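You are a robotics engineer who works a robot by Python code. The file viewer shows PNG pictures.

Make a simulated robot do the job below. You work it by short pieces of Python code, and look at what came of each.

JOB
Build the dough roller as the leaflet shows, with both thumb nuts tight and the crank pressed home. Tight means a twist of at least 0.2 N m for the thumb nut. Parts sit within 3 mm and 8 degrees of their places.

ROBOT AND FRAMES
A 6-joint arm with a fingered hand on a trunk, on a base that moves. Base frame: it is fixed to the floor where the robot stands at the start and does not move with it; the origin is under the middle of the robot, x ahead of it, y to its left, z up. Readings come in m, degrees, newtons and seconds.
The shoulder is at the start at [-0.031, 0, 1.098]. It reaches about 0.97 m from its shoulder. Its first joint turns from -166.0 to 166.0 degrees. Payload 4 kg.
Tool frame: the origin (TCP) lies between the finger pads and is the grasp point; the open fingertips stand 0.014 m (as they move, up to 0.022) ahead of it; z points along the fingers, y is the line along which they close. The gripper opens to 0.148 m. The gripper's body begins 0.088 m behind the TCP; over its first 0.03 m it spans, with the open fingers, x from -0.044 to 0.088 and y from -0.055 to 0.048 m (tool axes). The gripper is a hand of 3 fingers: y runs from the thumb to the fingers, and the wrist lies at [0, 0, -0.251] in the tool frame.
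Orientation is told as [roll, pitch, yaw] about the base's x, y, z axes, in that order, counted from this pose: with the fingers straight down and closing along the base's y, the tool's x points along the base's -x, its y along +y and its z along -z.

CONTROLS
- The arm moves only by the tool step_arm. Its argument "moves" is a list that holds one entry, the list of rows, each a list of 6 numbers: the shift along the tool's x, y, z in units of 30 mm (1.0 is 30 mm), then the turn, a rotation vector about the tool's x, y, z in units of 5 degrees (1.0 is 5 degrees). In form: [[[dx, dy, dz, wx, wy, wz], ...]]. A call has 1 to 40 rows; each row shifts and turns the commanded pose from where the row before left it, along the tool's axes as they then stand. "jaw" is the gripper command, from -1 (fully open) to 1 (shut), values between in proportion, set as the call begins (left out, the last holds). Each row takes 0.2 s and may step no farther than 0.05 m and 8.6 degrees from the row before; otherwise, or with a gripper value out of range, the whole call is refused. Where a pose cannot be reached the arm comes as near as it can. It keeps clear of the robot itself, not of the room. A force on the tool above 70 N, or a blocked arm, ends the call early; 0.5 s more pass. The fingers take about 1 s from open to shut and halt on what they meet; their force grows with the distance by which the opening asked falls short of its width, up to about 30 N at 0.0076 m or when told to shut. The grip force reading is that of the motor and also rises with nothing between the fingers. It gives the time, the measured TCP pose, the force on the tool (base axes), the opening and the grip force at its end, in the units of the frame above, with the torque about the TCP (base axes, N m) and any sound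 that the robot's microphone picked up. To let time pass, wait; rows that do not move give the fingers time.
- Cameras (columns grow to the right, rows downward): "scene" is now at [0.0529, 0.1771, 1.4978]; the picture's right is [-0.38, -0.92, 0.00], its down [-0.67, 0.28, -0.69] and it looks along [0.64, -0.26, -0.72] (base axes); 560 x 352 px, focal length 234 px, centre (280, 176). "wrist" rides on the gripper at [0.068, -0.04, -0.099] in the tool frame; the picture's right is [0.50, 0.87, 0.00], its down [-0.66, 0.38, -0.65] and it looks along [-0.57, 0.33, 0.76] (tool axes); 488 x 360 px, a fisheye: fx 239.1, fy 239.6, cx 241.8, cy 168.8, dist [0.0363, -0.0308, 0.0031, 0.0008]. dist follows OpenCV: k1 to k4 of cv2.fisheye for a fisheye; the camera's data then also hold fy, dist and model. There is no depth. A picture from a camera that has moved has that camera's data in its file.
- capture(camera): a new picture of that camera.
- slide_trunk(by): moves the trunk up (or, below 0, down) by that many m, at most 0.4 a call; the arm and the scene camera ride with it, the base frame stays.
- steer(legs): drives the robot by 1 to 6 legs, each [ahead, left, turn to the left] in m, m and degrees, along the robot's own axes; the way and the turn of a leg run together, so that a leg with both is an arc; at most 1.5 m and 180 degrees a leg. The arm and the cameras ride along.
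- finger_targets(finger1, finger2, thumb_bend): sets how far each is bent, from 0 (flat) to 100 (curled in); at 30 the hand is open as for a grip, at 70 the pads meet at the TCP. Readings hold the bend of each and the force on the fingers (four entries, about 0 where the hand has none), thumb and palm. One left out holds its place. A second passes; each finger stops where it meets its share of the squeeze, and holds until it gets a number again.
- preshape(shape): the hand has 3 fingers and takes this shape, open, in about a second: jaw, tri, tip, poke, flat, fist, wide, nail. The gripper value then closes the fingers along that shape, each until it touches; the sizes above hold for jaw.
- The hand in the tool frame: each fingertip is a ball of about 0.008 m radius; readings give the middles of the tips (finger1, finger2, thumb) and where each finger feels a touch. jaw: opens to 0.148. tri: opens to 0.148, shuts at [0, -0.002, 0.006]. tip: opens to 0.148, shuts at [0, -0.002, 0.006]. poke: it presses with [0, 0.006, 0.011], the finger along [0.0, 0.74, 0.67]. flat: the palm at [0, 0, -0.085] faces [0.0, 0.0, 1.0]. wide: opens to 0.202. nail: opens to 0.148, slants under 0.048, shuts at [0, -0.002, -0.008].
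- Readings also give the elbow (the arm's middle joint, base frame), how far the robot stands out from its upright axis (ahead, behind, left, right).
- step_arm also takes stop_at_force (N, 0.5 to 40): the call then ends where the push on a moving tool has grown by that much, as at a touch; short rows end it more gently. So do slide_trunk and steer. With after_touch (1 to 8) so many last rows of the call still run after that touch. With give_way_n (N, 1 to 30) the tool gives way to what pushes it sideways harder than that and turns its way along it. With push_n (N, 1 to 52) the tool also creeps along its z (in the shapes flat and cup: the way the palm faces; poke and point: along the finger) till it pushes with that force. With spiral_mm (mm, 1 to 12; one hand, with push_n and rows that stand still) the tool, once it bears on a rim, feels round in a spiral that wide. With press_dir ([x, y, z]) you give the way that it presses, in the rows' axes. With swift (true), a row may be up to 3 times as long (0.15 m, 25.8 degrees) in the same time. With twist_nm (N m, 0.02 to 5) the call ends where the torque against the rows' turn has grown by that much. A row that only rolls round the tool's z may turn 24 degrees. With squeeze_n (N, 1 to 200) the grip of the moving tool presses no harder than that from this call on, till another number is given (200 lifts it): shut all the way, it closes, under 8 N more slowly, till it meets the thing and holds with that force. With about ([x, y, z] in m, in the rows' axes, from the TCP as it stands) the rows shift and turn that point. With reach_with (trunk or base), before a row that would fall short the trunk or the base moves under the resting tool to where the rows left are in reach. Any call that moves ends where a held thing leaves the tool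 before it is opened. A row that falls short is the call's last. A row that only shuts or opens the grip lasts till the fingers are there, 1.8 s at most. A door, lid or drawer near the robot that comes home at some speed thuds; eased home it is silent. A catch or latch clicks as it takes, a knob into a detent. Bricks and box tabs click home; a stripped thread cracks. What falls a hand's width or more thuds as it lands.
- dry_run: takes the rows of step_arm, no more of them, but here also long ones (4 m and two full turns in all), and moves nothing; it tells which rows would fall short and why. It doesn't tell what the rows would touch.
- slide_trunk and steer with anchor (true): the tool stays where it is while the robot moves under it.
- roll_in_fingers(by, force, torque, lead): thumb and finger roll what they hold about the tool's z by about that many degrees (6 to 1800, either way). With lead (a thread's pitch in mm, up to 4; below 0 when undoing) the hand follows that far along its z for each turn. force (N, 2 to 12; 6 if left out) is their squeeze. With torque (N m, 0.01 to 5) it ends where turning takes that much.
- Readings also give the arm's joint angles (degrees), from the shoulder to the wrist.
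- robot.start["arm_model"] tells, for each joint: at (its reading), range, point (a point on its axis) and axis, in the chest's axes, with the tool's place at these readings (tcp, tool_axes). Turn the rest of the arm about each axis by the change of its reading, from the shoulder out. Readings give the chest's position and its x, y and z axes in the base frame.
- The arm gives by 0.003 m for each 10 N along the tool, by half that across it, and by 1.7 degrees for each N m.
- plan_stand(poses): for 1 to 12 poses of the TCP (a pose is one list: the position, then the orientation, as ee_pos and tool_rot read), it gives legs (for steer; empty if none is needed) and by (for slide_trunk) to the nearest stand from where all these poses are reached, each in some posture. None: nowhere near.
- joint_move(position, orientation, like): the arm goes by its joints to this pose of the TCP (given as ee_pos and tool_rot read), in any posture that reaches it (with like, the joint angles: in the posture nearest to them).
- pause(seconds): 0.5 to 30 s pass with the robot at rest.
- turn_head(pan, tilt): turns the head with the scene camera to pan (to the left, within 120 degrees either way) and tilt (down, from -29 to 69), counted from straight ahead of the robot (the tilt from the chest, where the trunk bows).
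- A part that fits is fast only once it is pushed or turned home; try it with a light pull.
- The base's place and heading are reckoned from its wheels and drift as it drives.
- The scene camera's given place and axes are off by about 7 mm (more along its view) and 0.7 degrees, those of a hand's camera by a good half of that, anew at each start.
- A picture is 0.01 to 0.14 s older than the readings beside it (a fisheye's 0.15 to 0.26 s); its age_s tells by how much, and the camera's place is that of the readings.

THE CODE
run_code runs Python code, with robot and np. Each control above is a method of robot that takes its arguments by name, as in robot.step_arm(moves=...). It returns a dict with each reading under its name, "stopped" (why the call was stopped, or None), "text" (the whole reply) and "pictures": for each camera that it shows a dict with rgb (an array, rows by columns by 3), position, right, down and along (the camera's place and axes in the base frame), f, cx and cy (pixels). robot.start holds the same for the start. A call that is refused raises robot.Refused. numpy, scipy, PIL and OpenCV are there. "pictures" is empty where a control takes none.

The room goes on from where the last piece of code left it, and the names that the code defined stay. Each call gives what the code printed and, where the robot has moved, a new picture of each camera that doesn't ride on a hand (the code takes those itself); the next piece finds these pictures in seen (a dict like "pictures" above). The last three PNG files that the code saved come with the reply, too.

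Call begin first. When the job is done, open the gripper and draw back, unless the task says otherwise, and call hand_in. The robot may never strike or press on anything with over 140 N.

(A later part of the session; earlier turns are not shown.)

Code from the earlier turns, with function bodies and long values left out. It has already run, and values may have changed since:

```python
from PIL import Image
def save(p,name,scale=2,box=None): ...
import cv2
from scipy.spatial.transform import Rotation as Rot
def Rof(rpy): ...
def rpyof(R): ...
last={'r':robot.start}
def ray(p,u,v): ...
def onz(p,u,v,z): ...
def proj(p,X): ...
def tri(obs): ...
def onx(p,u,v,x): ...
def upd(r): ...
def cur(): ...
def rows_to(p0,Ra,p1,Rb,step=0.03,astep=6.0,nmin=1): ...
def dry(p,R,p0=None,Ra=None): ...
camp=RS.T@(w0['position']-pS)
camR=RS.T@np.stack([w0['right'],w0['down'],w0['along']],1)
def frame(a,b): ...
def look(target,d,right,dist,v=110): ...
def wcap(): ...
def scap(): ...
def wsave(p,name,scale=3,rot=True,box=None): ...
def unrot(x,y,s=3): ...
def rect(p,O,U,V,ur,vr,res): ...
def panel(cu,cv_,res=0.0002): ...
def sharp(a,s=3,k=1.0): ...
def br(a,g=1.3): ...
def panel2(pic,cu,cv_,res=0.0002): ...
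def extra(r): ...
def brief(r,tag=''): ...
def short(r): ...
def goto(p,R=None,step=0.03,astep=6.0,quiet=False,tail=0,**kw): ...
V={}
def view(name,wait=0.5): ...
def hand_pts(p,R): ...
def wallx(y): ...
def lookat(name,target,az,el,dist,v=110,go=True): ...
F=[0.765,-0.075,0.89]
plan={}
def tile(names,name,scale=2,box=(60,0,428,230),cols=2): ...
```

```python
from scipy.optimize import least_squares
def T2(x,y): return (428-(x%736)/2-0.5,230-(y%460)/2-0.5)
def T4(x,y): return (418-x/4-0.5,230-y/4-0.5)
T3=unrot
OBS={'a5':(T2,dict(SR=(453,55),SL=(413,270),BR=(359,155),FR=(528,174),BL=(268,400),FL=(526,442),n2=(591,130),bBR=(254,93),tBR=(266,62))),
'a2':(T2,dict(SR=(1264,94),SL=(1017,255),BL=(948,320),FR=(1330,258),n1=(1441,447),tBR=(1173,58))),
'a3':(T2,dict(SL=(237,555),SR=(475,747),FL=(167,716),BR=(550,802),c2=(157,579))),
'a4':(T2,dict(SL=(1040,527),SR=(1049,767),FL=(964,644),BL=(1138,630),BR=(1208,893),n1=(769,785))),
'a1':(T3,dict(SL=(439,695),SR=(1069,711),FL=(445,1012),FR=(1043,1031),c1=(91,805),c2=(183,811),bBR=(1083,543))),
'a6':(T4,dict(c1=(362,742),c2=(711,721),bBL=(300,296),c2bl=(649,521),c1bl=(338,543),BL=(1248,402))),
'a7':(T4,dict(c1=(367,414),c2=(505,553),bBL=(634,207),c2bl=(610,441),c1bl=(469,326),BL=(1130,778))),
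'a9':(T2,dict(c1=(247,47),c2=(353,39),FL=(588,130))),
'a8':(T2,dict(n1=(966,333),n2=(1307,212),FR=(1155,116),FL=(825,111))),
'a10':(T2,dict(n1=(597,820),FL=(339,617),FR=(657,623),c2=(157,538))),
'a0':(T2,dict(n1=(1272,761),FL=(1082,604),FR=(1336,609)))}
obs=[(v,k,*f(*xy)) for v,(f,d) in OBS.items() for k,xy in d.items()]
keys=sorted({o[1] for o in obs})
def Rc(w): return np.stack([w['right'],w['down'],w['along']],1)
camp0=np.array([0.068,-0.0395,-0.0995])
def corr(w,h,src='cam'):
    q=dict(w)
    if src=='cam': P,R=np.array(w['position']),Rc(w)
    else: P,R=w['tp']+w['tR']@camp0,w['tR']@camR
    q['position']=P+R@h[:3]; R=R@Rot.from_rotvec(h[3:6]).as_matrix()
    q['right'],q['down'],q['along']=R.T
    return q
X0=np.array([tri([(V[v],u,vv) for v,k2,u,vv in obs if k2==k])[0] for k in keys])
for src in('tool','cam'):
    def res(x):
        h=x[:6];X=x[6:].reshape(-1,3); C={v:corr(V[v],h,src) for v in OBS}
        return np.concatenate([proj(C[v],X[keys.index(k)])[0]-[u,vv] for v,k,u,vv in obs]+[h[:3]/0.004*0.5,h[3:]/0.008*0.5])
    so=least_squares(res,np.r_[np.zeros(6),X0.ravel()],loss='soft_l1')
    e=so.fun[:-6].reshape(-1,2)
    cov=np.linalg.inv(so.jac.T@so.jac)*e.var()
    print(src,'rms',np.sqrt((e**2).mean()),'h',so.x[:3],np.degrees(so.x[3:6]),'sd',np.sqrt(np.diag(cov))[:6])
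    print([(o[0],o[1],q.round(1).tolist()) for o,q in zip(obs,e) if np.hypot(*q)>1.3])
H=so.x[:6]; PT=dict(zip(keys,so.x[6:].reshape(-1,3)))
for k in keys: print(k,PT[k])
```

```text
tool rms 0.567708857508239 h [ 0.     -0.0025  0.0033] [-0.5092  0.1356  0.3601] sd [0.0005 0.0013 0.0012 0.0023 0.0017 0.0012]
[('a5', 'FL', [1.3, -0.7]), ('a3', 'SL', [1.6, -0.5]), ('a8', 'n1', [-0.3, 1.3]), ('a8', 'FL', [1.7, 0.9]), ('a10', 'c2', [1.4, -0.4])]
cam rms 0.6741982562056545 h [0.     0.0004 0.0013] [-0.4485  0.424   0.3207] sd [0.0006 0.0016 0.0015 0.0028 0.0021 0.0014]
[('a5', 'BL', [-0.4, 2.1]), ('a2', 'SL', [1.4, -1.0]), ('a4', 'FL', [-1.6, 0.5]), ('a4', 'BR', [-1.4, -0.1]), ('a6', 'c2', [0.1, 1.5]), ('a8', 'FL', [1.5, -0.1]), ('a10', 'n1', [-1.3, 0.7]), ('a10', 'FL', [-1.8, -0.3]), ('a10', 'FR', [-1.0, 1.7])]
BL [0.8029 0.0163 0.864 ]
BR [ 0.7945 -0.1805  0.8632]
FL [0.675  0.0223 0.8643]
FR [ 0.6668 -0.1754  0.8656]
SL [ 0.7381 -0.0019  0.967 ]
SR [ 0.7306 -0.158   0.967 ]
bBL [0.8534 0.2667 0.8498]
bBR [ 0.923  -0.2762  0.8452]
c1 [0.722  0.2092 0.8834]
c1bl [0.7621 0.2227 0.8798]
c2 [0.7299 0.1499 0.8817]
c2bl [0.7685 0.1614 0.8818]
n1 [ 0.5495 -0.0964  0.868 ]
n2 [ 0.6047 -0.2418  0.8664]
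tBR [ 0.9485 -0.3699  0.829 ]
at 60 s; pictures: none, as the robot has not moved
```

```python
open('mv.py','w').write('''
import numpy as np, cv2
from scipy.spatial import ConvexHull
from scipy.ndimage import map_coordinates
def hull(Vv): return ConvexHull(np.array(Vv)).equations
def boxv(lo,hi): return np.array([[x,y,z] for x in (lo[0],hi[0]) for y in (lo[1],hi[1]) for z in (lo[2],hi[2])],float)
def perp(ax):
    a=np.cross(ax,[0,0,1.] if abs(ax[2])<0.9 else [1.,0,0]); a/=np.linalg.norm(a); return a,np.cross(ax,a)
def cylv(A,B,r,n=24):
    A=np.array(A,float);B=np.array(B,float); ax=(B-A)/np.linalg.norm(B-A); a,b=perp(ax); t=np.arange(n)*2*np.pi/n
    c=r*(np.outer(np.cos(t),a)+np.outer(np.sin(t),b)); return np.vstack([A+c,B+c])
def hidden(o,X,hulls,eps=0.0003):
    D=X-o; hid=np.zeros(len(X),bool)
    for E in hulls:
        n=E[:,:3]; d=E[:,3]+eps
        f0=n@o+d; den=D@n.T
        with np.errstate(divide='ignore',invalid='ignore'): t=-f0/den
        tin=np.where(den<0,t,-np.inf).max(1); tout=np.where(den>0,t,np.inf).min(1)
        hid|=(tin<tout)&(tin<1)&(tout>0)
    return hid
def seg(A,B,n,m=0.12):
    A=np.array(A,float);B=np.array(B,float); t=np.linspace(m,1-m,n)[:,None]
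    return A+t*(B-A),np.tile((B-A)/np.linalg.norm(B-A),(n,1))
def sil(A,B,r,o,n,m=0.12):
    A=np.array(A,float);B=np.array(B,float); ax=(B-A)/np.linalg.norm(B-A); v=o-A; v=v-ax*(v@ax); d=np.linalg.norm(v); v/=d; w=np.cross(ax,v)
    c=min(r/d,0.99); s=np.sqrt(1-c*c)
    return [seg(A+r*(c*v+k*s*w),B+r*(c*v+k*s*w),n,m) for k in (1,-1)]
def circ(C,ax,r,n):
    ax=np.array(ax,float); ax=ax/np.linalg.norm(ax); a,b=perp(ax); t=(np.arange(n)+.5)*2*np.pi/n
    return np.array(C)+r*(np.outer(np.cos(t),a)+np.outer(np.sin(t),b)),np.outer(-np.sin(t),a)+np.outer(np.cos(t),b)
def cat(L): return np.vstack([l[0] for l in L]),np.vstack([l[1] for l in L])
def search(img,q,t,rng,thr=2.5):
    n=np.stack([-t[:,1],t[:,0]],1); s=np.arange(-rng-1,rng+1.01,0.25)
    prof=0
    for k in (-1,0,1):
        P=q[:,None,:]+s[None,:,None]*n[:,None,:]+k*0.8*t[:,None,:]
        prof=prof+np.stack([map_coordinates(img[...,c],[P[...,1],P[...,0]],order=1,mode='nearest') for c in range(3)],-1)/3
    g=np.linalg.norm(prof[:,4:]-prof[:,:-4],axis=-1); ss=s[2:-2]
    g=cv2.GaussianBlur(g,(0,0),sigmaX=1.2,sigmaY=1e-3)
    pk=(g[:,1:-1]>=g[:,:-2])&(g[:,1:-1]>=g[:,2:])
    sc=np.where(pk,g[:,1:-1]*np.exp(-0.5*(ss[1:-1]/rng)**2*2),0); i=sc.argmax(1)+1; r=np.arange(len(q))
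    a,b,c=g[r,i-1],g[r,i],g[r,i+1]; off=ss[i]+0.25*0.5*(a-c)/np.minimum(a-2*b+c,-1e-9)
    return q+off[:,None]*n,n,(sc.max(1)>0)&(b>thr),b
''')
import importlib,sys; sys.path.insert(0,'.'); import mv; importlib.reload(mv)
def Rz(a): return Rot.from_euler('z',a,degrees=True).as_matrix()
FP=dict(x=0.7346,y=-0.0795,yaw=-2.6,z0=0.864,hd=0.064,hw=0.099,th=0.010,bi=0.072,bo=0.084,tw=0.040,bw=0.050,zt=0.945,sa=0.0155,sw=0.005,zs=0.925,sr=0.003,zp=0.967,zk=0.92)
def frame_model(P,o=None):
    C=np.array([P['x'],P['y'],0]); R=Rz(P['yaw']); L=[];Hs=[]
    ol=None if o is None else R.T@(o-C)
    hd,hw,z0=P['hd'],P['hw'],P['z0']
    cs=[(-hd,-hw),(hd,-hw),(hd,hw),(-hd,hw)]
    for i in range(4):
        L.append(mv.seg((*cs[i],z0),(*cs[(i+1)%4],z0),14,0.04))
    Hs.append(mv.boxv((-hd,-hw,z0-P['th']),(hd,hw,z0)))
    Hs.append(mv.boxv((hd-0.007,-0.07,z0),(hd+0.001,0.07,z0+0.015)))
    tw,zt,sa,sw,zs=P['tw'],P['zt'],P['sa'],P['sw'],P['zs']
    prof=[(-tw,zs),(-tw,zt),(-sa-sw,zt),(-sa-sw,zs),(-sa+sw,zs),(-sa+sw,zt),(sa-sw,zt),(sa-sw,zs),(sa+sw,zs),(sa+sw,zt),(tw,zt),(tw,zs)]
    for s in (1,-1):
        for b in (s*P['bi'],s*P['bo']):
            for i in range(len(prof)-1):
                L.append(mv.seg((prof[i][0],b,prof[i][1]),(prof[i+1][0],b,prof[i+1][1]),3,0.25))
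        for a,z in prof[1:-1]: L.append(mv.seg((a,s*P['bi'],z),(a,s*P['bo'],z),2,0.35))
        b0,b1=sorted((s*P['bi'],s*P['bo']))
        for a0,a1 in ((-tw,-sa-sw),(-sa+sw,sa-sw),(sa+sw,tw)): Hs.append(mv.boxv((a0,b0,zs),(a1,b1,zt)))
        Hs.append(np.array([[k*w_,b,z] for k in(1,-1) for b in(b0,b1) for w_,z in((P['bw'],z0),(tw,zs))]))
        bm=(b0+b1)/2
        if ol is not None: L+=mv.sil((0,bm,zt),(0,bm,P['zp']),P['sr'],ol,4,0.25)
        Hs.append(mv.cylv((0,bm,zt),(0,bm,P['zp']),P['sr'],12))
    X,T=mv.cat(L)
    return X@R.T+C,T@R.T,[h@R.T+C for h in Hs]
hsv=[cv2.cvtColor(V[n]['rgb'],cv2.COLOR_RGB2HSV) for n in ('a1','a6','a8','a3')]
m=np.all([(h[...,0]>60)&(h[...,0]<125)&(h[...,1]>25) for h in hsv],0).astype(np.uint8)
FM=cv2.dilate(cv2.morphologyEx(m,cv2.MORPH_CLOSE,np.ones((25,25),np.uint8)),np.ones((15,15),np.uint8))>0
FM[250:]=True
def overlay(w,Xs,box=(60,0,428,230),scale=3,cols=((0,255,0),(255,255,0),(0,255,255),(255,0,255)),gain=1.0,rot=True):
    im=Image.fromarray(br(w['rgb'],gain)).crop(box); im=np.array(im.resize((im.width*scale,im.height*scale),Image.LANCZOS))
    for X,c in zip(Xs,cols):
        if len(X)==0: continue
        q=proj(w,X) if np.shape(X)[-1]==3 else X
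        for u,v in (q+0.5-box[:2])*scale-0.5: cv2.circle(im,(int(round(u*4)),int(round(v*4))),5,c,-1,cv2.LINE_AA,2)
    return im[::-1,::-1] if rot else im
def grid(ims,name,cols=2):
    ims=list(ims)
    while len(ims)%cols: ims.append(ims[0]*0)
    Image.fromarray(np.vstack([np.hstack(ims[i:i+cols]) for i in range(0,len(ims),cols)])).save(name)
Ht=np.r_[0,-0.0025,0.0033,np.radians([-0.5092,0.1356,0.3601])]
ims=[]
for n in('a5','a4','a1','a3'):
    c=corr(V[n],Ht,'tool'); X,T,Hs=frame_model(FP,c['position']); vis=~mv.hidden(c['position'],X,[mv.hull(h) for h in Hs])
    ims.append(overlay(c,[X[vis]],box=(120,0,370,220)))
grid(ims,'a.png')
```

```text
at 60 s; pictures: a.png
```

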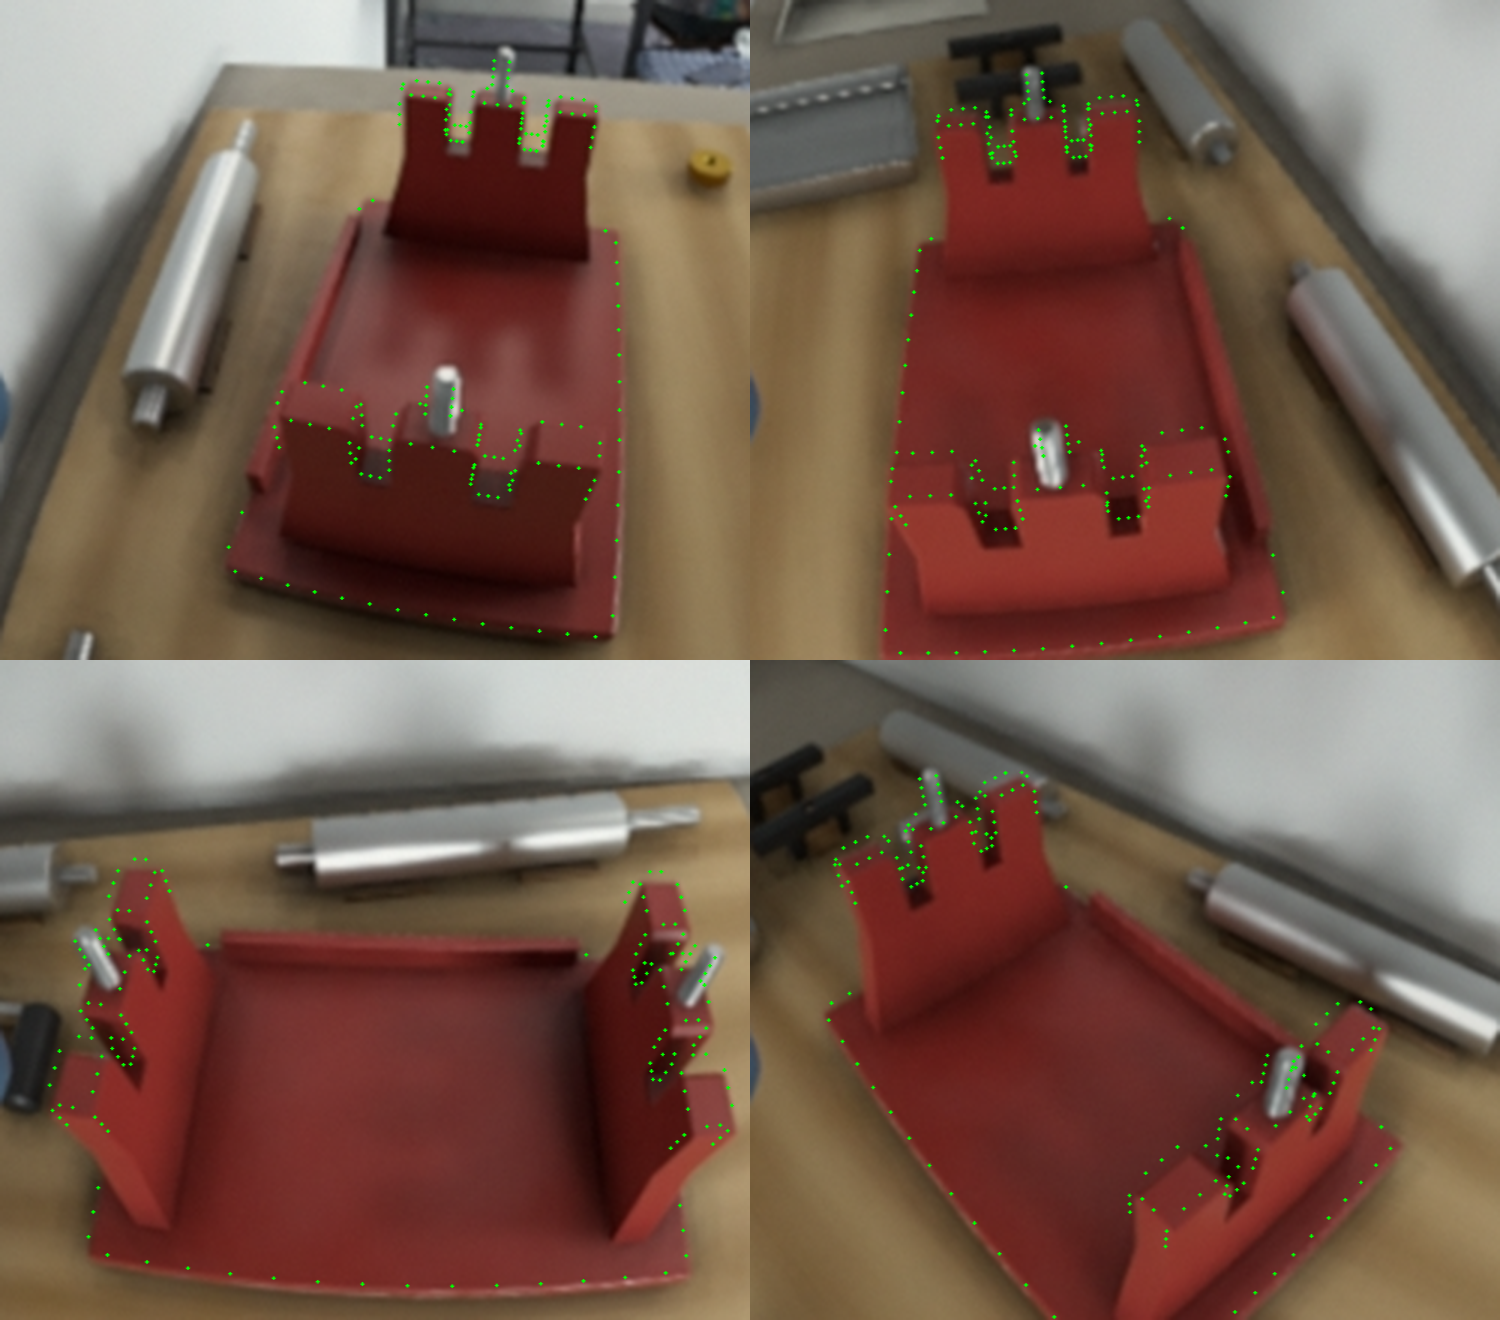

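```python
def setpose(w,P,R):
    q=dict(w); q['position']=P; q['right'],q['down'],q['along']=R.T; return q
def nudge(w,d):
    R=Rc(w); return setpose(w,w['position']+R@d[:3],R@Rot.from_rotvec(d[3:6]).as_matrix())
def fimg(w):
    if 'fi' not in w: w['fi']=cv2.GaussianBlur(w['rgb'].astype(np.float32),(0,0),0.6)
    return w['fi']
def match(c,X,T,Hs,rng,mask=None,thr=2.5):
    vis=~mv.hidden(c['position'],X,[mv.hull(h) for h in Hs])
    q=proj(c,X); t=proj(c,X+T*1e-4)-q; L=np.linalg.norm(t,axis=1); t/=L[:,None]
    ok=vis&(q[:,0]>5)&(q[:,0]<482)&(q[:,1]>4)&(q[:,1]<354)&(np.hypot(q[:,0]-241.8,q[:,1]-168.8)<245)
    if mask is not None:
        qi=np.clip(np.round(q).astype(int),0,[487,359]); ok&=~mask[qi[:,1],qi[:,0]]
    idx=np.where(ok)[0]
    if len(idx)==0: return idx,np.zeros((0,2)),np.zeros((0,2))
    e,n,good,g=mv.search(fimg(c),q[idx],t[idx],rng,thr)
    return idx[good],e[good],n[good]
for w_ in V.values(): fimg(w_)
FV=['a5','a2','a1','a3','a4','a0','a10','a8']
free=['x','y','yaw','z0','hd','hw','bi','bo','tw','zt','sa','sw','zs','sr']
FP.update(zt=0.941,zs=0.918,z0=0.862,zp=0.965)
hh=Ht.copy(); D={n:np.zeros(6) for n in V}
allv=list(OBS)
Xp=np.array([PT[k] for k in keys])
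sc=np.array([1e-3 if k!='yaw' else 0.3 for k in free])
for rng in (4,3,2,1.5,1.5):
    M={}
    for n in FV:
        c=nudge(corr(V[n],hh,'tool'),D[n]); X,T,Hs=frame_model(FP,c['position']); M[n]=match(c,X,T,Hs,rng,FM)
    def unpack(x):
        P=dict(FP); P.update({k:FP[k]+x[i]*sc[i] for i,k in enumerate(free)}); i=len(free)
        h=hh+x[i:i+6]*1e-3; i+=6
        Dd={n:D[n]+x[i+6*j:i+6*j+6]*1e-3 for j,n in enumerate(allv)}; i+=6*len(allv)
        return P,h,Dd,Xp+x[i:].reshape(-1,3)*1e-3
    def res(x):
        P,h,Dd,Xq=unpack(x); out=[]
        C={n:nudge(corr(V[n],h,'tool'),Dd[n]) for n in allv}
        for n in FV:
            X=frame_model(P,C[n]['position'])[0]; idx,e,nn=M[n]
            out.append(((proj(C[n],X[idx])-e)*nn).sum(1)/0.6)
        out+=[(proj(C[v],Xq[keys.index(k)])[0]-[u,vv])/0.6 for v,k,u,vv in obs]
        out+=[Dd[n]/np.r_[[0.0008]*3,[0.0012]*3] for n in allv]+[h[:3]/0.004,h[3:]/0.008]
        return np.concatenate(out)
    so=least_squares(res,np.zeros(len(free)+6+6*len(allv)+Xp.size),loss='soft_l1',max_nfev=4,diff_step=None)
    FP,hh,D2,Xp=unpack(so.x); D.update(D2)
    ne=sum(len(M[n][0]) for n in FV); print(rng,ne,'med',np.median(np.abs(so.fun[:ne]))*0.6)
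print({k:round(v,4) for k,v in FP.items()}); print(hh[:3],np.degrees(hh[3:]))
for n in allv:
    c=nudge(corr(V[n],hh,'tool'),D[n]); a=corr(V[n],hh,'tool'); b=corr(V[n],hh,'cam')
    print(n,(c['position']-a['position'])*1000,(c['position']-b['position'])*1000,np.degrees(D[n][3:]))
for k,x in zip(keys,Xp): print(k,x)
ims=[]
for n in('a5','a4','a1','a3'):
    c=nudge(corr(V[n],hh,'tool'),D[n]); X,T,Hs=frame_model(FP,c['position']); vis=~mv.hidden(c['position'],X,[mv.hull(h) for h in Hs])
    ims.append(overlay(c,[X[vis]],box=(120,0,370,220)))
grid(ims,'a.png')
```

```text
4 1095 med 0.5082248427367023
3 1095 med 0.4095602825068559
2 1073 med 0.3715967434231836
1.5 1051 med 0.35883323313763804
1.5 1053 med 0.35945977848514826
{'x': np.float64(0.7336), 'y': np.float64(-0.0808), 'yaw': np.float64(-2.7575), 'z0': np.float64(0.8629), 'hd': np.float64(0.0638), 'hw': np.float64(0.0998), 'th': 0.01, 'bi': np.float64(0.0722), 'bo': np.float64(0.0837), 'tw': np.float64(0.0399), 'bw': 0.05, 'zt': np.float64(0.9432), 'sa': np.float64(0.016), 'sw': np.float64(0.005), 'zs': np.float64(0.9165), 'sr': np.float64(0.0028), 'zp': 0.965, 'zk': 0.92}
[ 0.0005 -0.0021  0.0035] [-0.4696  0.0028  0.3525]
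a5 [0.0935 0.5352 0.2427] [-0.5734 -1.5239  0.6934] [ 0.0446  0.0293 -0.0234]
a2 [ 0.6569 -0.7544 -0.3802] [ 0.5937 -0.9726 -1.3642] [-0.1073 -0.0776 -0.0005]
a3 [-0.7736  0.8679 -0.3592] [-0.8166 -0.0489 -1.0463] [-0.0117  0.0855  0.0593]
a4 [ 0.0965  0.2662 -0.4601] [-1.069  -1.7094 -0.505 ] [-0.0357 -0.0002  0.0377]
a1 [ 0.513  -0.241   0.1851] [-0.4524 -0.6509  0.0527] [ 0.0548 -0.0201  0.007 ]
a6 [ 0.102  -0.8548 -0.4977] [ 1.5283 -1.6654 -0.8028] [ 0.0063 -0.0086 -0.0075]
a7 [ 0.1416 -0.1816  0.2176] [-0.6108 -1.7332 -1.4038] [-0.0101 -0.0128  0.0178]
a9 [ 0.1008 -0.2165 -0.0388] [-0.3767 -0.6259  0.4258] [ 0.0023 -0.0094 -0.0193]
a8 [ 1.5852 -0.3198  1.5306] [-0.0984 -0.6307  1.097 ] [-0.0163 -0.0192  0.0217]
a10 [-0.7633  0.1882  0.1733] [ 0.3568 -1.8373  0.0649] [ 0.0126  0.0269 -0.0933]
a0 [-2.2679  1.0728  1.6359] [-1.407   1.3602  2.0288] [ 0.0192  0.0148 -0.0127]
BL [0.8024 0.0145 0.8615]
BR [ 0.7931 -0.1815  0.8617]
FL [0.6747 0.0208 0.8622]
FR [ 0.666  -0.1769  0.8628]
SL [ 0.7375 -0.0034  0.9643]
SR [ 0.7297 -0.1589  0.964 ]
bBL [0.8533 0.2633 0.8476]
bBR [ 0.9205 -0.2784  0.8431]
c1 [0.7234 0.2079 0.8787]
c1bl [0.7632 0.2206 0.8764]
c2 [0.7306 0.1483 0.8779]
c2bl [0.7693 0.1596 0.8783]
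n1 [ 0.5501 -0.0975  0.8649]
n2 [ 0.603  -0.2427  0.8666]
tBR [ 0.9431 -0.367   0.8296]
at 60 s; pictures: a.png
```

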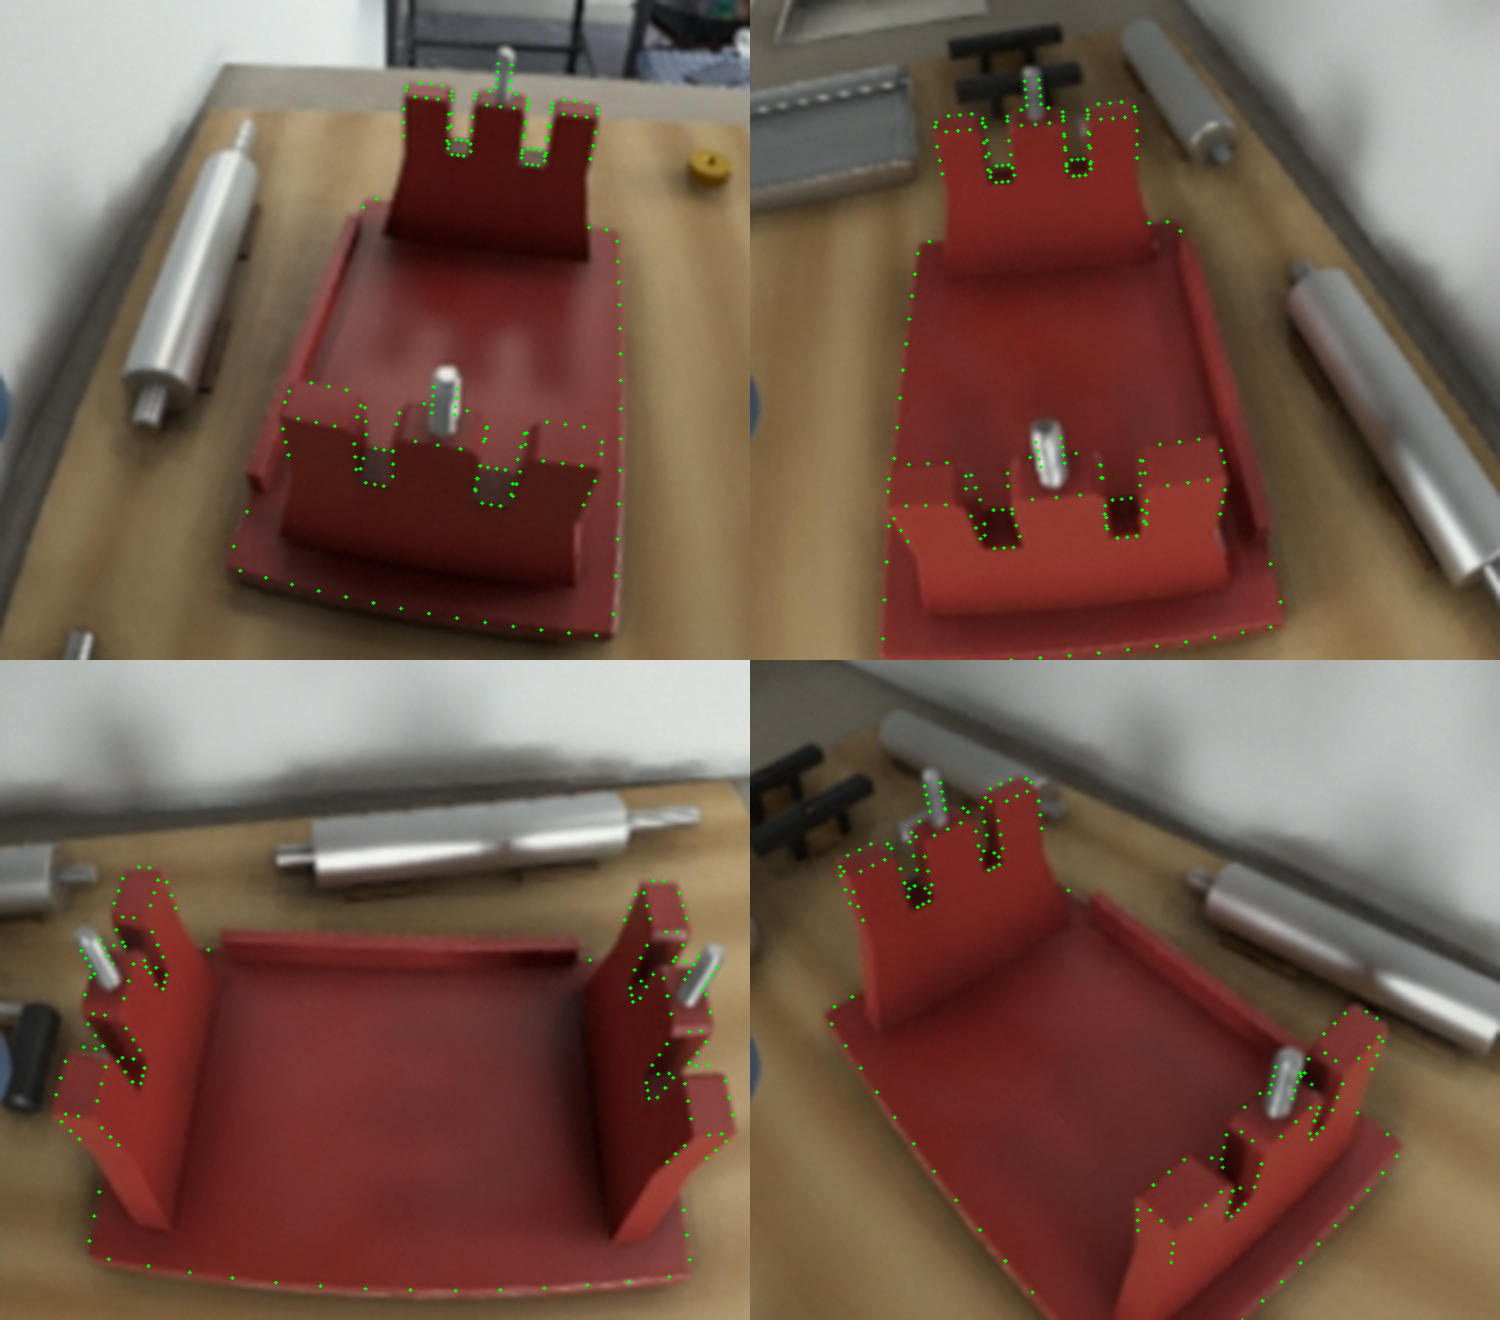

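```python
def CV(n): return nudge(corr(V[n],hh,'tool'),D.get(n,np.zeros(6)))
def fit(model,P,free,views,rngs=(5,3,2,1.5),occ=None,mask=FM,prior=None,thr=2.5,verbose=True):
    P=dict(P); P00=dict(P)
    sc=np.array([0.3 if k in('yaw','pitch','roll','phi') else 1e-3 for k in free])
    C=[CV(n) if isinstance(n,str) else n for n in views]
    for rng in rngs:
        M=[]
        for c in C:
            X,T,Hs=model(P,c['position']); M.append(match(c,X,T,Hs+(occ or []),rng,mask,thr))
        def un(x):
            Q=dict(P); Q.update({k:P[k]+x[i]*sc[i] for i,k in enumerate(free)}); return Q
        def res(x):
            Q=un(x)
            out=[((proj(c,model(Q,c['position'])[0][m[0]])-m[1])*m[2]).sum(1)/0.5 for c,m in zip(C,M) if len(m[0])]
            out.append(np.array([(Q[k]-P00[k])/((prior or {}).get(k,sc[i]*10)) for i,k in enumerate(free)]))
            return np.concatenate(out)
        so=least_squares(res,np.zeros(len(free)),loss='cauchy',max_nfev=8); P=un(so.x)
    if verbose:
        sd=np.sqrt(np.diag(np.linalg.pinv(so.jac.T@so.jac)))*sc
        print('n',[len(m[0]) for m in M],'med px %.2f'%(np.median(np.abs(so.fun))*0.5),{k:'%.4f±%.4f'%(P[k],s) for k,s in zip(free,sd)})
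    return P
def showfit(models,views,name,box=None,scale=3,occ=None,gain=1.3,cols=2,size=(240,170),center=None):
    ims=[]
    for n in views:
        c=CV(n) if isinstance(n,str) else n; Xs=[]; allH=list(occ or [])
        MM=[m(P,c['position']) for m,P in models]
        for X,T,Hs in MM: allH+=Hs
        allH=[mv.hull(h) for h in allH]
        for X,T,Hs in MM: Xs.append(X[~mv.hidden(c['position'],X,allH)])
        b=box
        if b is None:
            q=proj(c,MM[0][0].mean(0) if center is None else center)[0]; x0=int(np.clip(q[0]-size[0]/2,0,488-size[0])); y0=int(np.clip(q[1]-size[1]/2,0,360-size[1])); b=(x0,y0,x0+size[0],y0+size[1])
        ims.append(overlay(c,Xs,b,scale,gain=gain,cols=[(0,255,0),(255,255,0),(0,255,255),(255,0,255)]*3))
    grid(ims,name,cols)
def poseR(P): return Rot.from_euler('xyz',[P.get('roll',0),P.get('pitch',0),P['yaw']],degrees=True).as_matrix()
def wrap(local):
    def m(P,o=None):
        C=np.array([P['x'],P['y'],P['z']]); R=poseR(P)
        if 'R0' in P: R=R@P['R0']
        L,Hs=local(P,R.T@(o-C) if o is not None else np.array([0.3,0.2,1.]))
        X,T=mv.cat(L); return X@R.T+C,T@R.T,[h@R.T+C for h in Hs]
    return m
def _roller(P,o):
    h=P['hl'];r=P['r'];ra=P['ra']; yl=h+P['ll']; yr=-h-P['lr']
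    L=mv.sil((0,-h,0),(0,h,0),r,o,16,0.04)+mv.sil((0,h,0),(0,yl,0),ra,o,3,0.25)+mv.sil((0,-h,0),(0,yr,0),ra,o,3 if P.get('short',1) else 8,0.25)
    L+=[mv.circ((0,s*h,0),(0,1,0),r,20) for s in(1,-1)]+[mv.circ((0,y,0),(0,1,0),ra,8) for y in(yl,yr)]
    return L,[mv.cylv((0,-h,0),(0,h,0),r),mv.cylv((0,yr,0),(0,yl,0),ra,12)]
roller=wrap(_roller)
def _cap(P,o):
    l,w,t=P['hl'],P['hw'],P['t']; L=[]
    for z in (0,-t):
        for s in(1,-1):
            L.append(mv.seg((-l,s*w,z),(l,s*w,z),12,0.05)); L.append(mv.seg((s*l,-w,z),(s*l,w,z),3,0.25))
    for s in(1,-1):
        for k in(1,-1): L.append(mv.seg((s*l,k*w,0),(s*l,k*w,-t),2,0.3))
    L.append(mv.circ((0,0,0),(0,0,1),P['rh'],10))
    return L,[mv.boxv((-l,-w,-t),(l,w,0))]
cap=wrap(_cap)
a=tri([(CV('a6'),*T4(372,355)),(CV('a7'),*T4(612,262))]); b=tri([(CV('a6'),*T4(1087,285)),(CV('a7'),*T4(1097,572))]); print(a,b)
c_=(a[0]+b[0])/2; d_=a[0]-b[0]
R1=dict(x=c_[0],y=c_[1],z=c_[2],yaw=np.degrees(np.arctan2(-d_[0],d_[1])),hl=0.070,r=0.015,ra=0.004,ll=np.linalg.norm(d_)/2-0.07,lr=np.linalg.norm(d_)/2-0.07)
print(R1)
fH=frame_model(FP)[2]
R1=fit(roller,R1,['x','y','z','yaw','hl','r','ra','ll','lr'],['a6','a7','a4','a0','a1','a2'],occ=fH)
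showfit([(roller,R1)],['a6','a7','a4','a0'],'a.png',occ=fH)
a=tri([(CV('a1'),*T3(630,618)),(CV('a5'),*T2(213,298))]); b=tri([(CV('a1'),*T3(1053,574)),(CV('a5'),*T2(281,103)),(CV('a2'),*T2(1147,96))]); print(a,b)
d_=a[0]-b[0]; Lr=np.linalg.norm(d_); c_=a[0]-d_/Lr*(0.07+R1['ll'])
R2=dict(R1,x=c_[0],y=c_[1],z=c_[2],yaw=np.degrees(np.arctan2(-d_[0],d_[1])),lr=Lr-0.14-R1['ll'],short=0)
R2=fit(roller,R2,['x','y','z','yaw','hl','r','ra','ll','lr'],['a1','a2','a3','a4','a5'],occ=fH)
showfit([(roller,R2)],['a1','a2','a4','a5'],'b.png',occ=fH)
PT=dict(zip(keys,Xp))
C1=dict(x=PT['c1'][0],y=PT['c1'][1],z=0.878,yaw=9,hl=0.04,hw=0.006,t=0.008,rh=0.0035); C2=dict(C1,x=PT['c2'][0],y=PT['c2'][1],yaw=8)
C1=fit(cap,C1,['x','y','z','yaw','hl','hw','t','rh'],['a6','a7','a9','a3','a4','a1','a0'],occ=fH)
C2=fit(cap,C2,['x','y','z','yaw','hl','hw','t','rh'],['a6','a7','a9','a3','a4','a1','a0','a10'],occ=fH)
showfit([(cap,C2),(cap,C1)],['a6','a7','a9','a3'],'c.png',occ=fH,scale=4,size=(180,130))
```

```text
(array([0.8194, 0.2286, 0.8637]), [[-0.3, -0.7], [-0.1, 0.5]]) (array([0.835 , 0.0532, 0.8708]), [[0.1, 0.4], [0.2, -0.4]])
{'x': np.float64(0.8272079965489898), 'y': np.float64(0.14092405821668982), 'z': np.float64(0.8672645052421073), 'yaw': np.float64(5.091129793203953), 'hl': 0.07, 'r': 0.015, 'ra': 0.004, 'll': np.float64(0.01812726255288276), 'lr': np.float64(0.01812726255288276)}
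n [72, 77, 71, 69, 38, 25] med px 0.41 {'x': '0.8291±0.0002', 'y': '0.1400±0.0002', 'z': '0.8655±0.0003', 'yaw': '6.8484±0.0984', 'hl': '0.0701±0.0002', 'r': '0.0151±0.0001', 'ra': '0.0036±0.0001', 'll': '0.0174±0.0004', 'lr': '0.0175±0.0003'}
(array([ 0.8474, -0.0315,  0.8686]), [[-0.4, 1.0], [-0.9, -1.0]]) (array([ 0.8739, -0.2356,  0.8648]), [[-0.1, 0.2], [-0.4, -0.2], [0.3, 0.1]])
n [89, 82, 62, 77, 86] med px 0.23 {'x': '0.8595±0.0001', 'y': '-0.1178±0.0001', 'z': '0.8656±0.0002', 'yaw': '6.6882±0.0658', 'hl': '0.0706±0.0001', 'r': '0.0148±0.0001', 'ra': '0.0042±0.0001', 'll': '0.0171±0.0004', 'lr': '0.0449±0.0006'}
n [40, 59, 59, 34, 45, 51, 51] med px 0.39 {'x': '0.7235±0.0001', 'y': '0.2084±0.0001', 'z': '0.8782±0.0002', 'yaw': '6.6431±0.1751', 'hl': '0.0398±0.0001', 'hw': '0.0068±0.0001', 't': '0.0095±0.0003', 'rh': '0.0044±0.0002'}
n [39, 55, 53, 59, 47, 45, 56, 56] med px 0.41 {'x': '0.7304±0.0001', 'y': '0.1486±0.0001', 'z': '0.8791±0.0001', 'yaw': '6.4348±0.1493', 'hl': '0.0397±0.0001', 'hw': '0.0068±0.0001', 't': '0.0101±0.0003', 'rh': '0.0001±0.0002'}
at 60 s; pictures: a.png, b.png, c.png
```

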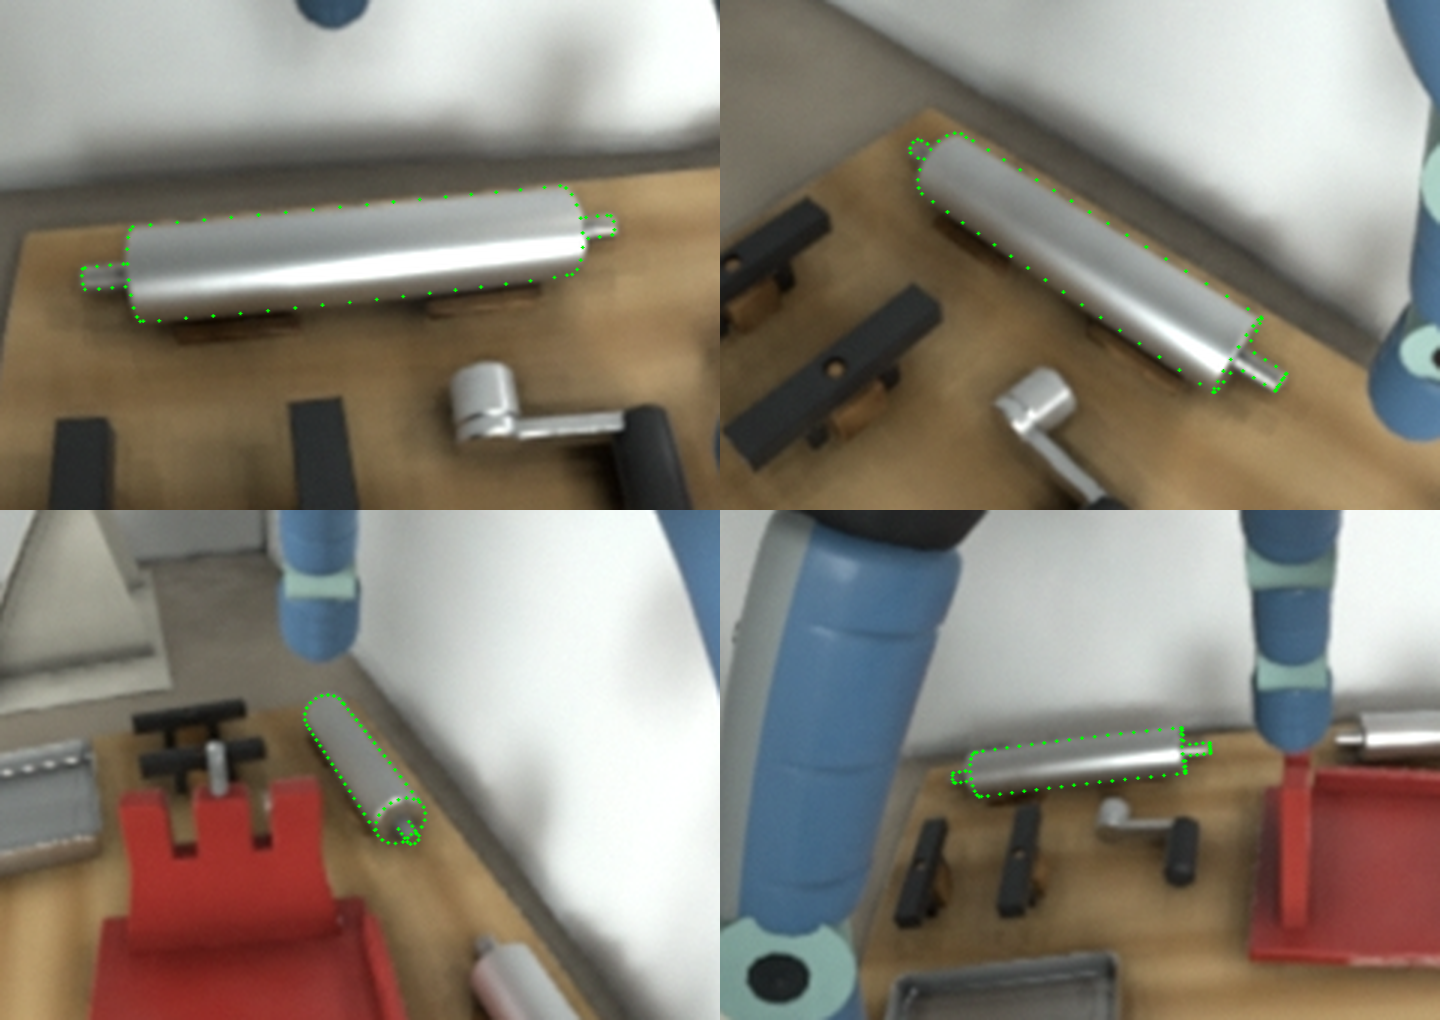

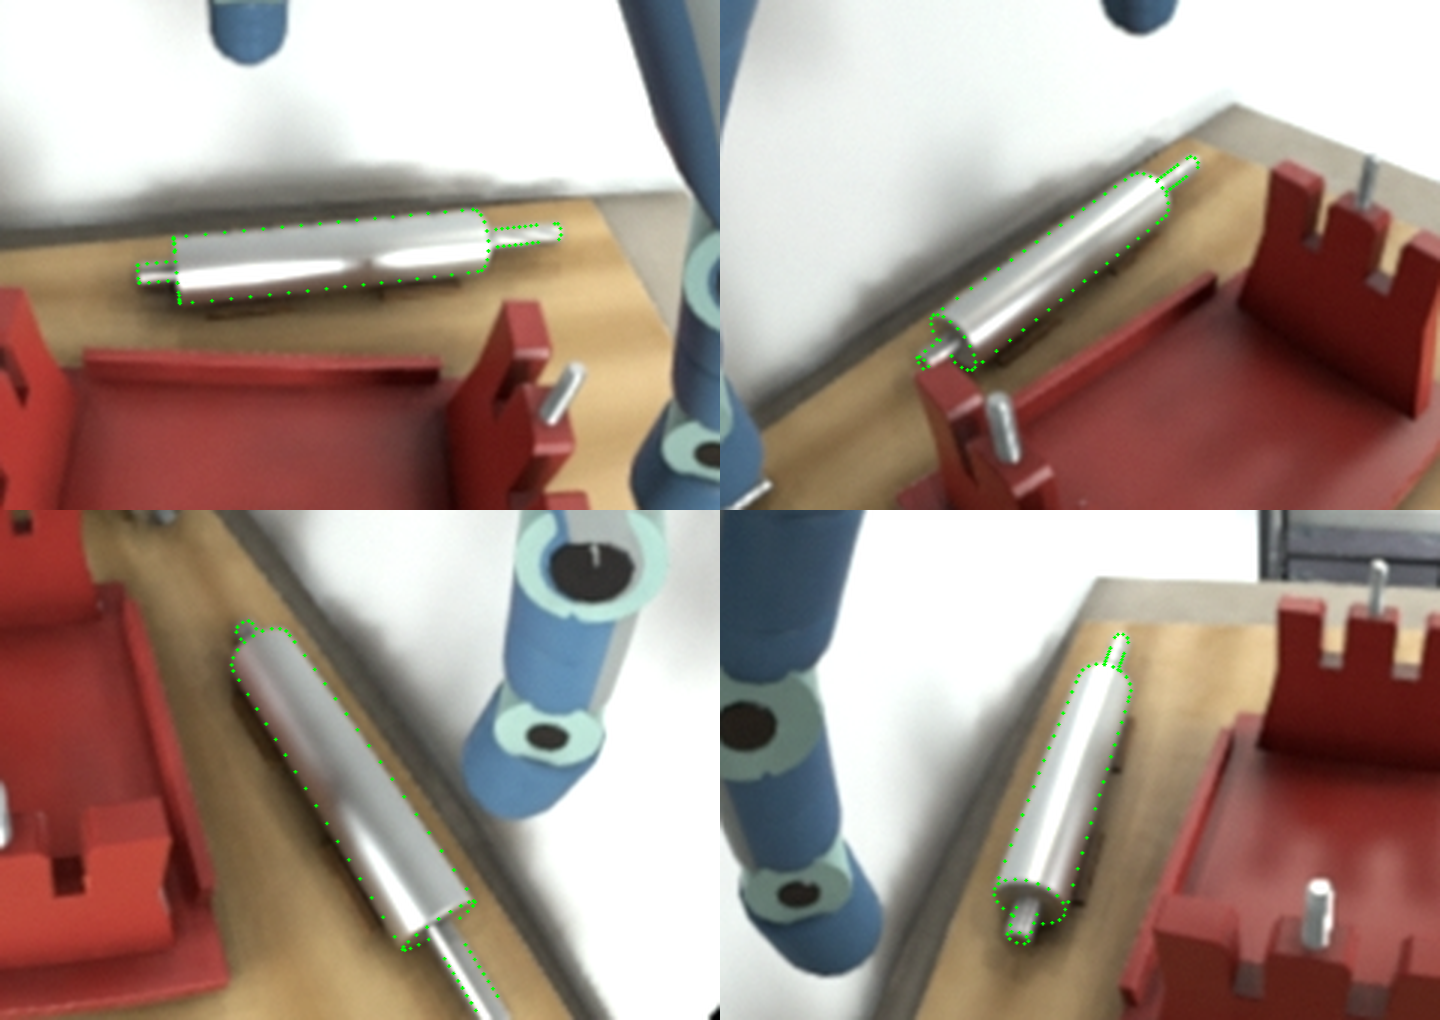

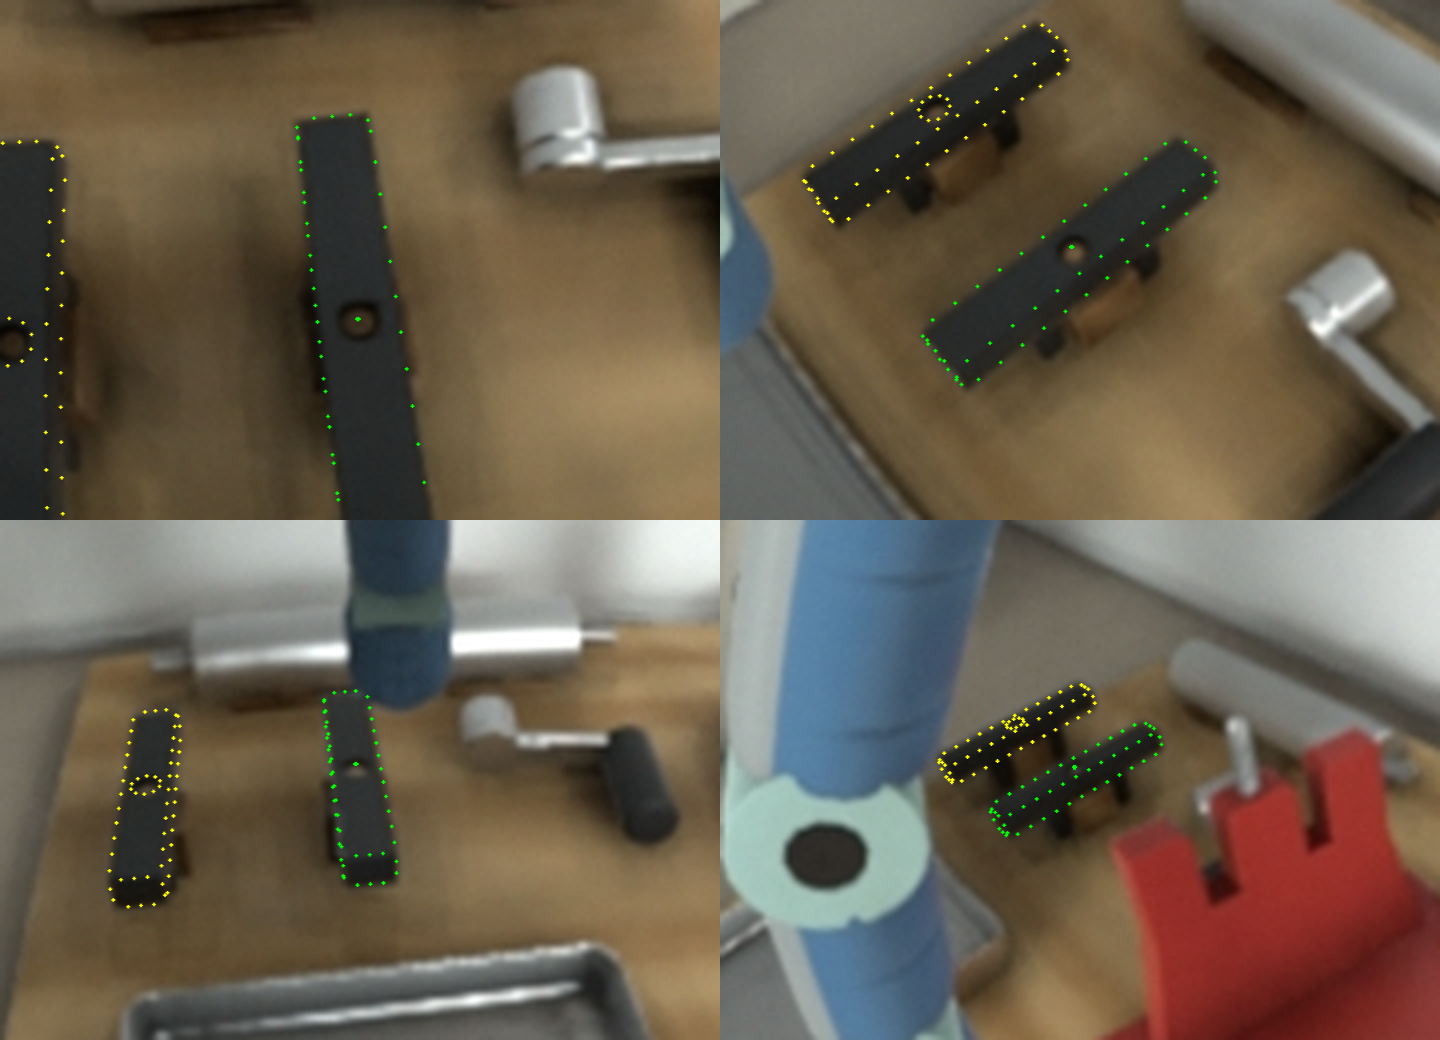

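```python
goto([0.58,-0.05,0.98],Rof([0,0,-30]))
Z=[[0.]*6]
for j in (-0.5,0,0.3,0.6,0.8,1.0):
    r=upd(robot.step_arm(moves=[Z*2],jaw=j)); print(j,r['gripper_width'],r['gripper_force'],r['bend'],r['fingertips'],r['ee_pos'],r['clock'])
    if j in(0.3,0.8): view('f%.1f'%j)
for sh in ('tip','nail'):
    r=upd(robot.preshape(shape=sh)); print(sh,r['gripper_width'],r['bend'],r['fingertips'])
    for j in (0,0.3,0.5,0.7,0.9):
        r=upd(robot.step_arm(moves=[Z*2],jaw=j)); print(j,r['gripper_width'],r['gripper_force'],r['bend'],r['fingertips'],r['ee_pos'])
        if j==0.5: view(sh)
tile(['f0.3','f0.8','tip','nail'],'a.png',box=(60,0,428,330))
```

```text
goto t 60.8 pos [0.5801, -0.0493, 0.9802] rot [0.1, -0.2, -30.2] F [-0.3, 0.3, 0.7] T [0.0, 0.03, 0.04] w 0.1478 gf 0.0 ff [0.1, 0.1, 0.0, 0.0, 0.0, 0.0]  
-0.5 0.1067 0.0 [40.0, 40.0, 42.0] [[0.0555, 0.0326, 0.0059], [-0.0551, 0.0317, 0.0062], [0.0004, -0.0631, 0.0059]] [0.5802, -0.0495, 0.98] 66.1
0 0.0727 0.1 [50.0, 50.0, 50.0] [[0.0399, 0.0218, 0.0061], [-0.0378, 0.0218, 0.0059], [0.0004, -0.045, 0.0062]] [0.5802, -0.0495, 0.9799] 67.7
0.3 0.0509 0.1 [56.0, 56.0, 56.0] [[0.029, 0.0169, 0.0063], [-0.0283, 0.0162, 0.0055], [0.0, -0.0338, 0.006]] [0.5802, -0.0495, 0.9799] 69.0
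0.6 0.0277 0.1 [66.0, 66.0, 63.0] [[0.0146, 0.0082, 0.0045], [-0.015, 0.0078, 0.004], [-0.0003, -0.0193, 0.0039]] [0.5802, -0.0495, 0.98] 70.6
0.8 0.0144 0.1 [66.0, 67.0, 66.0] [[0.0123, 0.0068, 0.0061], [-0.0126, 0.0074, 0.0058], [-0.0002, -0.0143, 0.0055]] [0.5802, -0.0495, 0.98] 71.8
1.0 0.0 30.2 [71.0, 71.0, 70.0] [[0.0049, 0.0025, 0.0056], [-0.0044, 0.0033, 0.006], [0.0, -0.0053, 0.0058]] [0.5802, -0.0495, 0.98] 73.5
tip 0.1386 [31.0, 33.0, 33.0] [[0.0689, 0.0399, 0.0065], [-0.066, 0.0378, 0.0079], [-0.0003, -0.0773, 0.0084]]
0 0.0739 0.0 [50.0, 50.0, 50.0] [[0.0388, 0.0229, 0.0049], [-0.0382, 0.0213, 0.0063], [0.0003, -0.0456, 0.0061]] [0.5802, -0.0495, 0.98]
0.3 0.0529 0.0 [56.0, 56.0, 55.0] [[0.0288, 0.0173, 0.0059], [-0.0293, 0.0177, 0.0046], [0.0002, -0.0338, 0.0043]] [0.5802, -0.0495, 0.98]
0.5 0.0375 0.0 [61.0, 61.0, 60.0] [[0.0219, 0.013, 0.0041], [-0.0215, 0.0131, 0.0062], [-0.0005, -0.0261, 0.0054]] [0.5802, -0.0495, 0.98]
0.7 0.0212 0.2 [65.0, 64.0, 64.0] [[0.0173, 0.0096, 0.0065], [-0.0162, 0.0087, 0.0057], [0.0003, -0.0187, 0.0065]] [0.5802, -0.0495, 0.98]
0.9 0.0067 0.2 [71.0, 71.0, 68.0] [[0.0069, 0.0038, 0.0037], [-0.0079, 0.0037, 0.0034], [0.0, -0.0087, 0.0054]] [0.5802, -0.0495, 0.98]
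nail 0.1413 [31.0, 31.0, 32.0] [[0.0691, 0.04, 0.0067], [-0.069, 0.0398, 0.0072], [0.0001, -0.0813, 0.0073]]
0 0.0734 0.1 [50.0, 50.0, 50.0] [[0.0394, 0.0229, 0.0064], [-0.0393, 0.0222, 0.0056], [0.0001, -0.0456, 0.0061]] [0.5802, -0.0495, 0.98]
0.3 0.0502 0.0 [59.0, 59.0, 43.0] [[0.0286, 0.0168, -0.0059], [-0.0296, 0.0167, -0.0057], [-0.0001, -0.0337, -0.0065]] [0.5802, -0.0495, 0.98]
0.5 0.0379 0.0 [64.0, 64.0, 53.0] [[0.0226, 0.014, -0.0079], [-0.0235, 0.0135, -0.0084], [0.0002, -0.027, -0.008]] [0.5802, -0.0495, 0.98]
0.7 0.0213 0.1 [72.0, 72.0, 58.0] [[0.0134, 0.008, -0.0106], [-0.0138, 0.0081, -0.0097], [-0.0001, -0.0178, -0.0089]] [0.5802, -0.0495, 0.98]
0.9 0.0065 0.1 [74.0, 74.0, 62.0] [[0.0081, 0.0057, -0.0095], [-0.0079, 0.0049, -0.0097], [-0.0005, -0.0108, -0.0087]] [0.5802, -0.0495, 0.98]
at 92 s; pictures: scene, a.png
```

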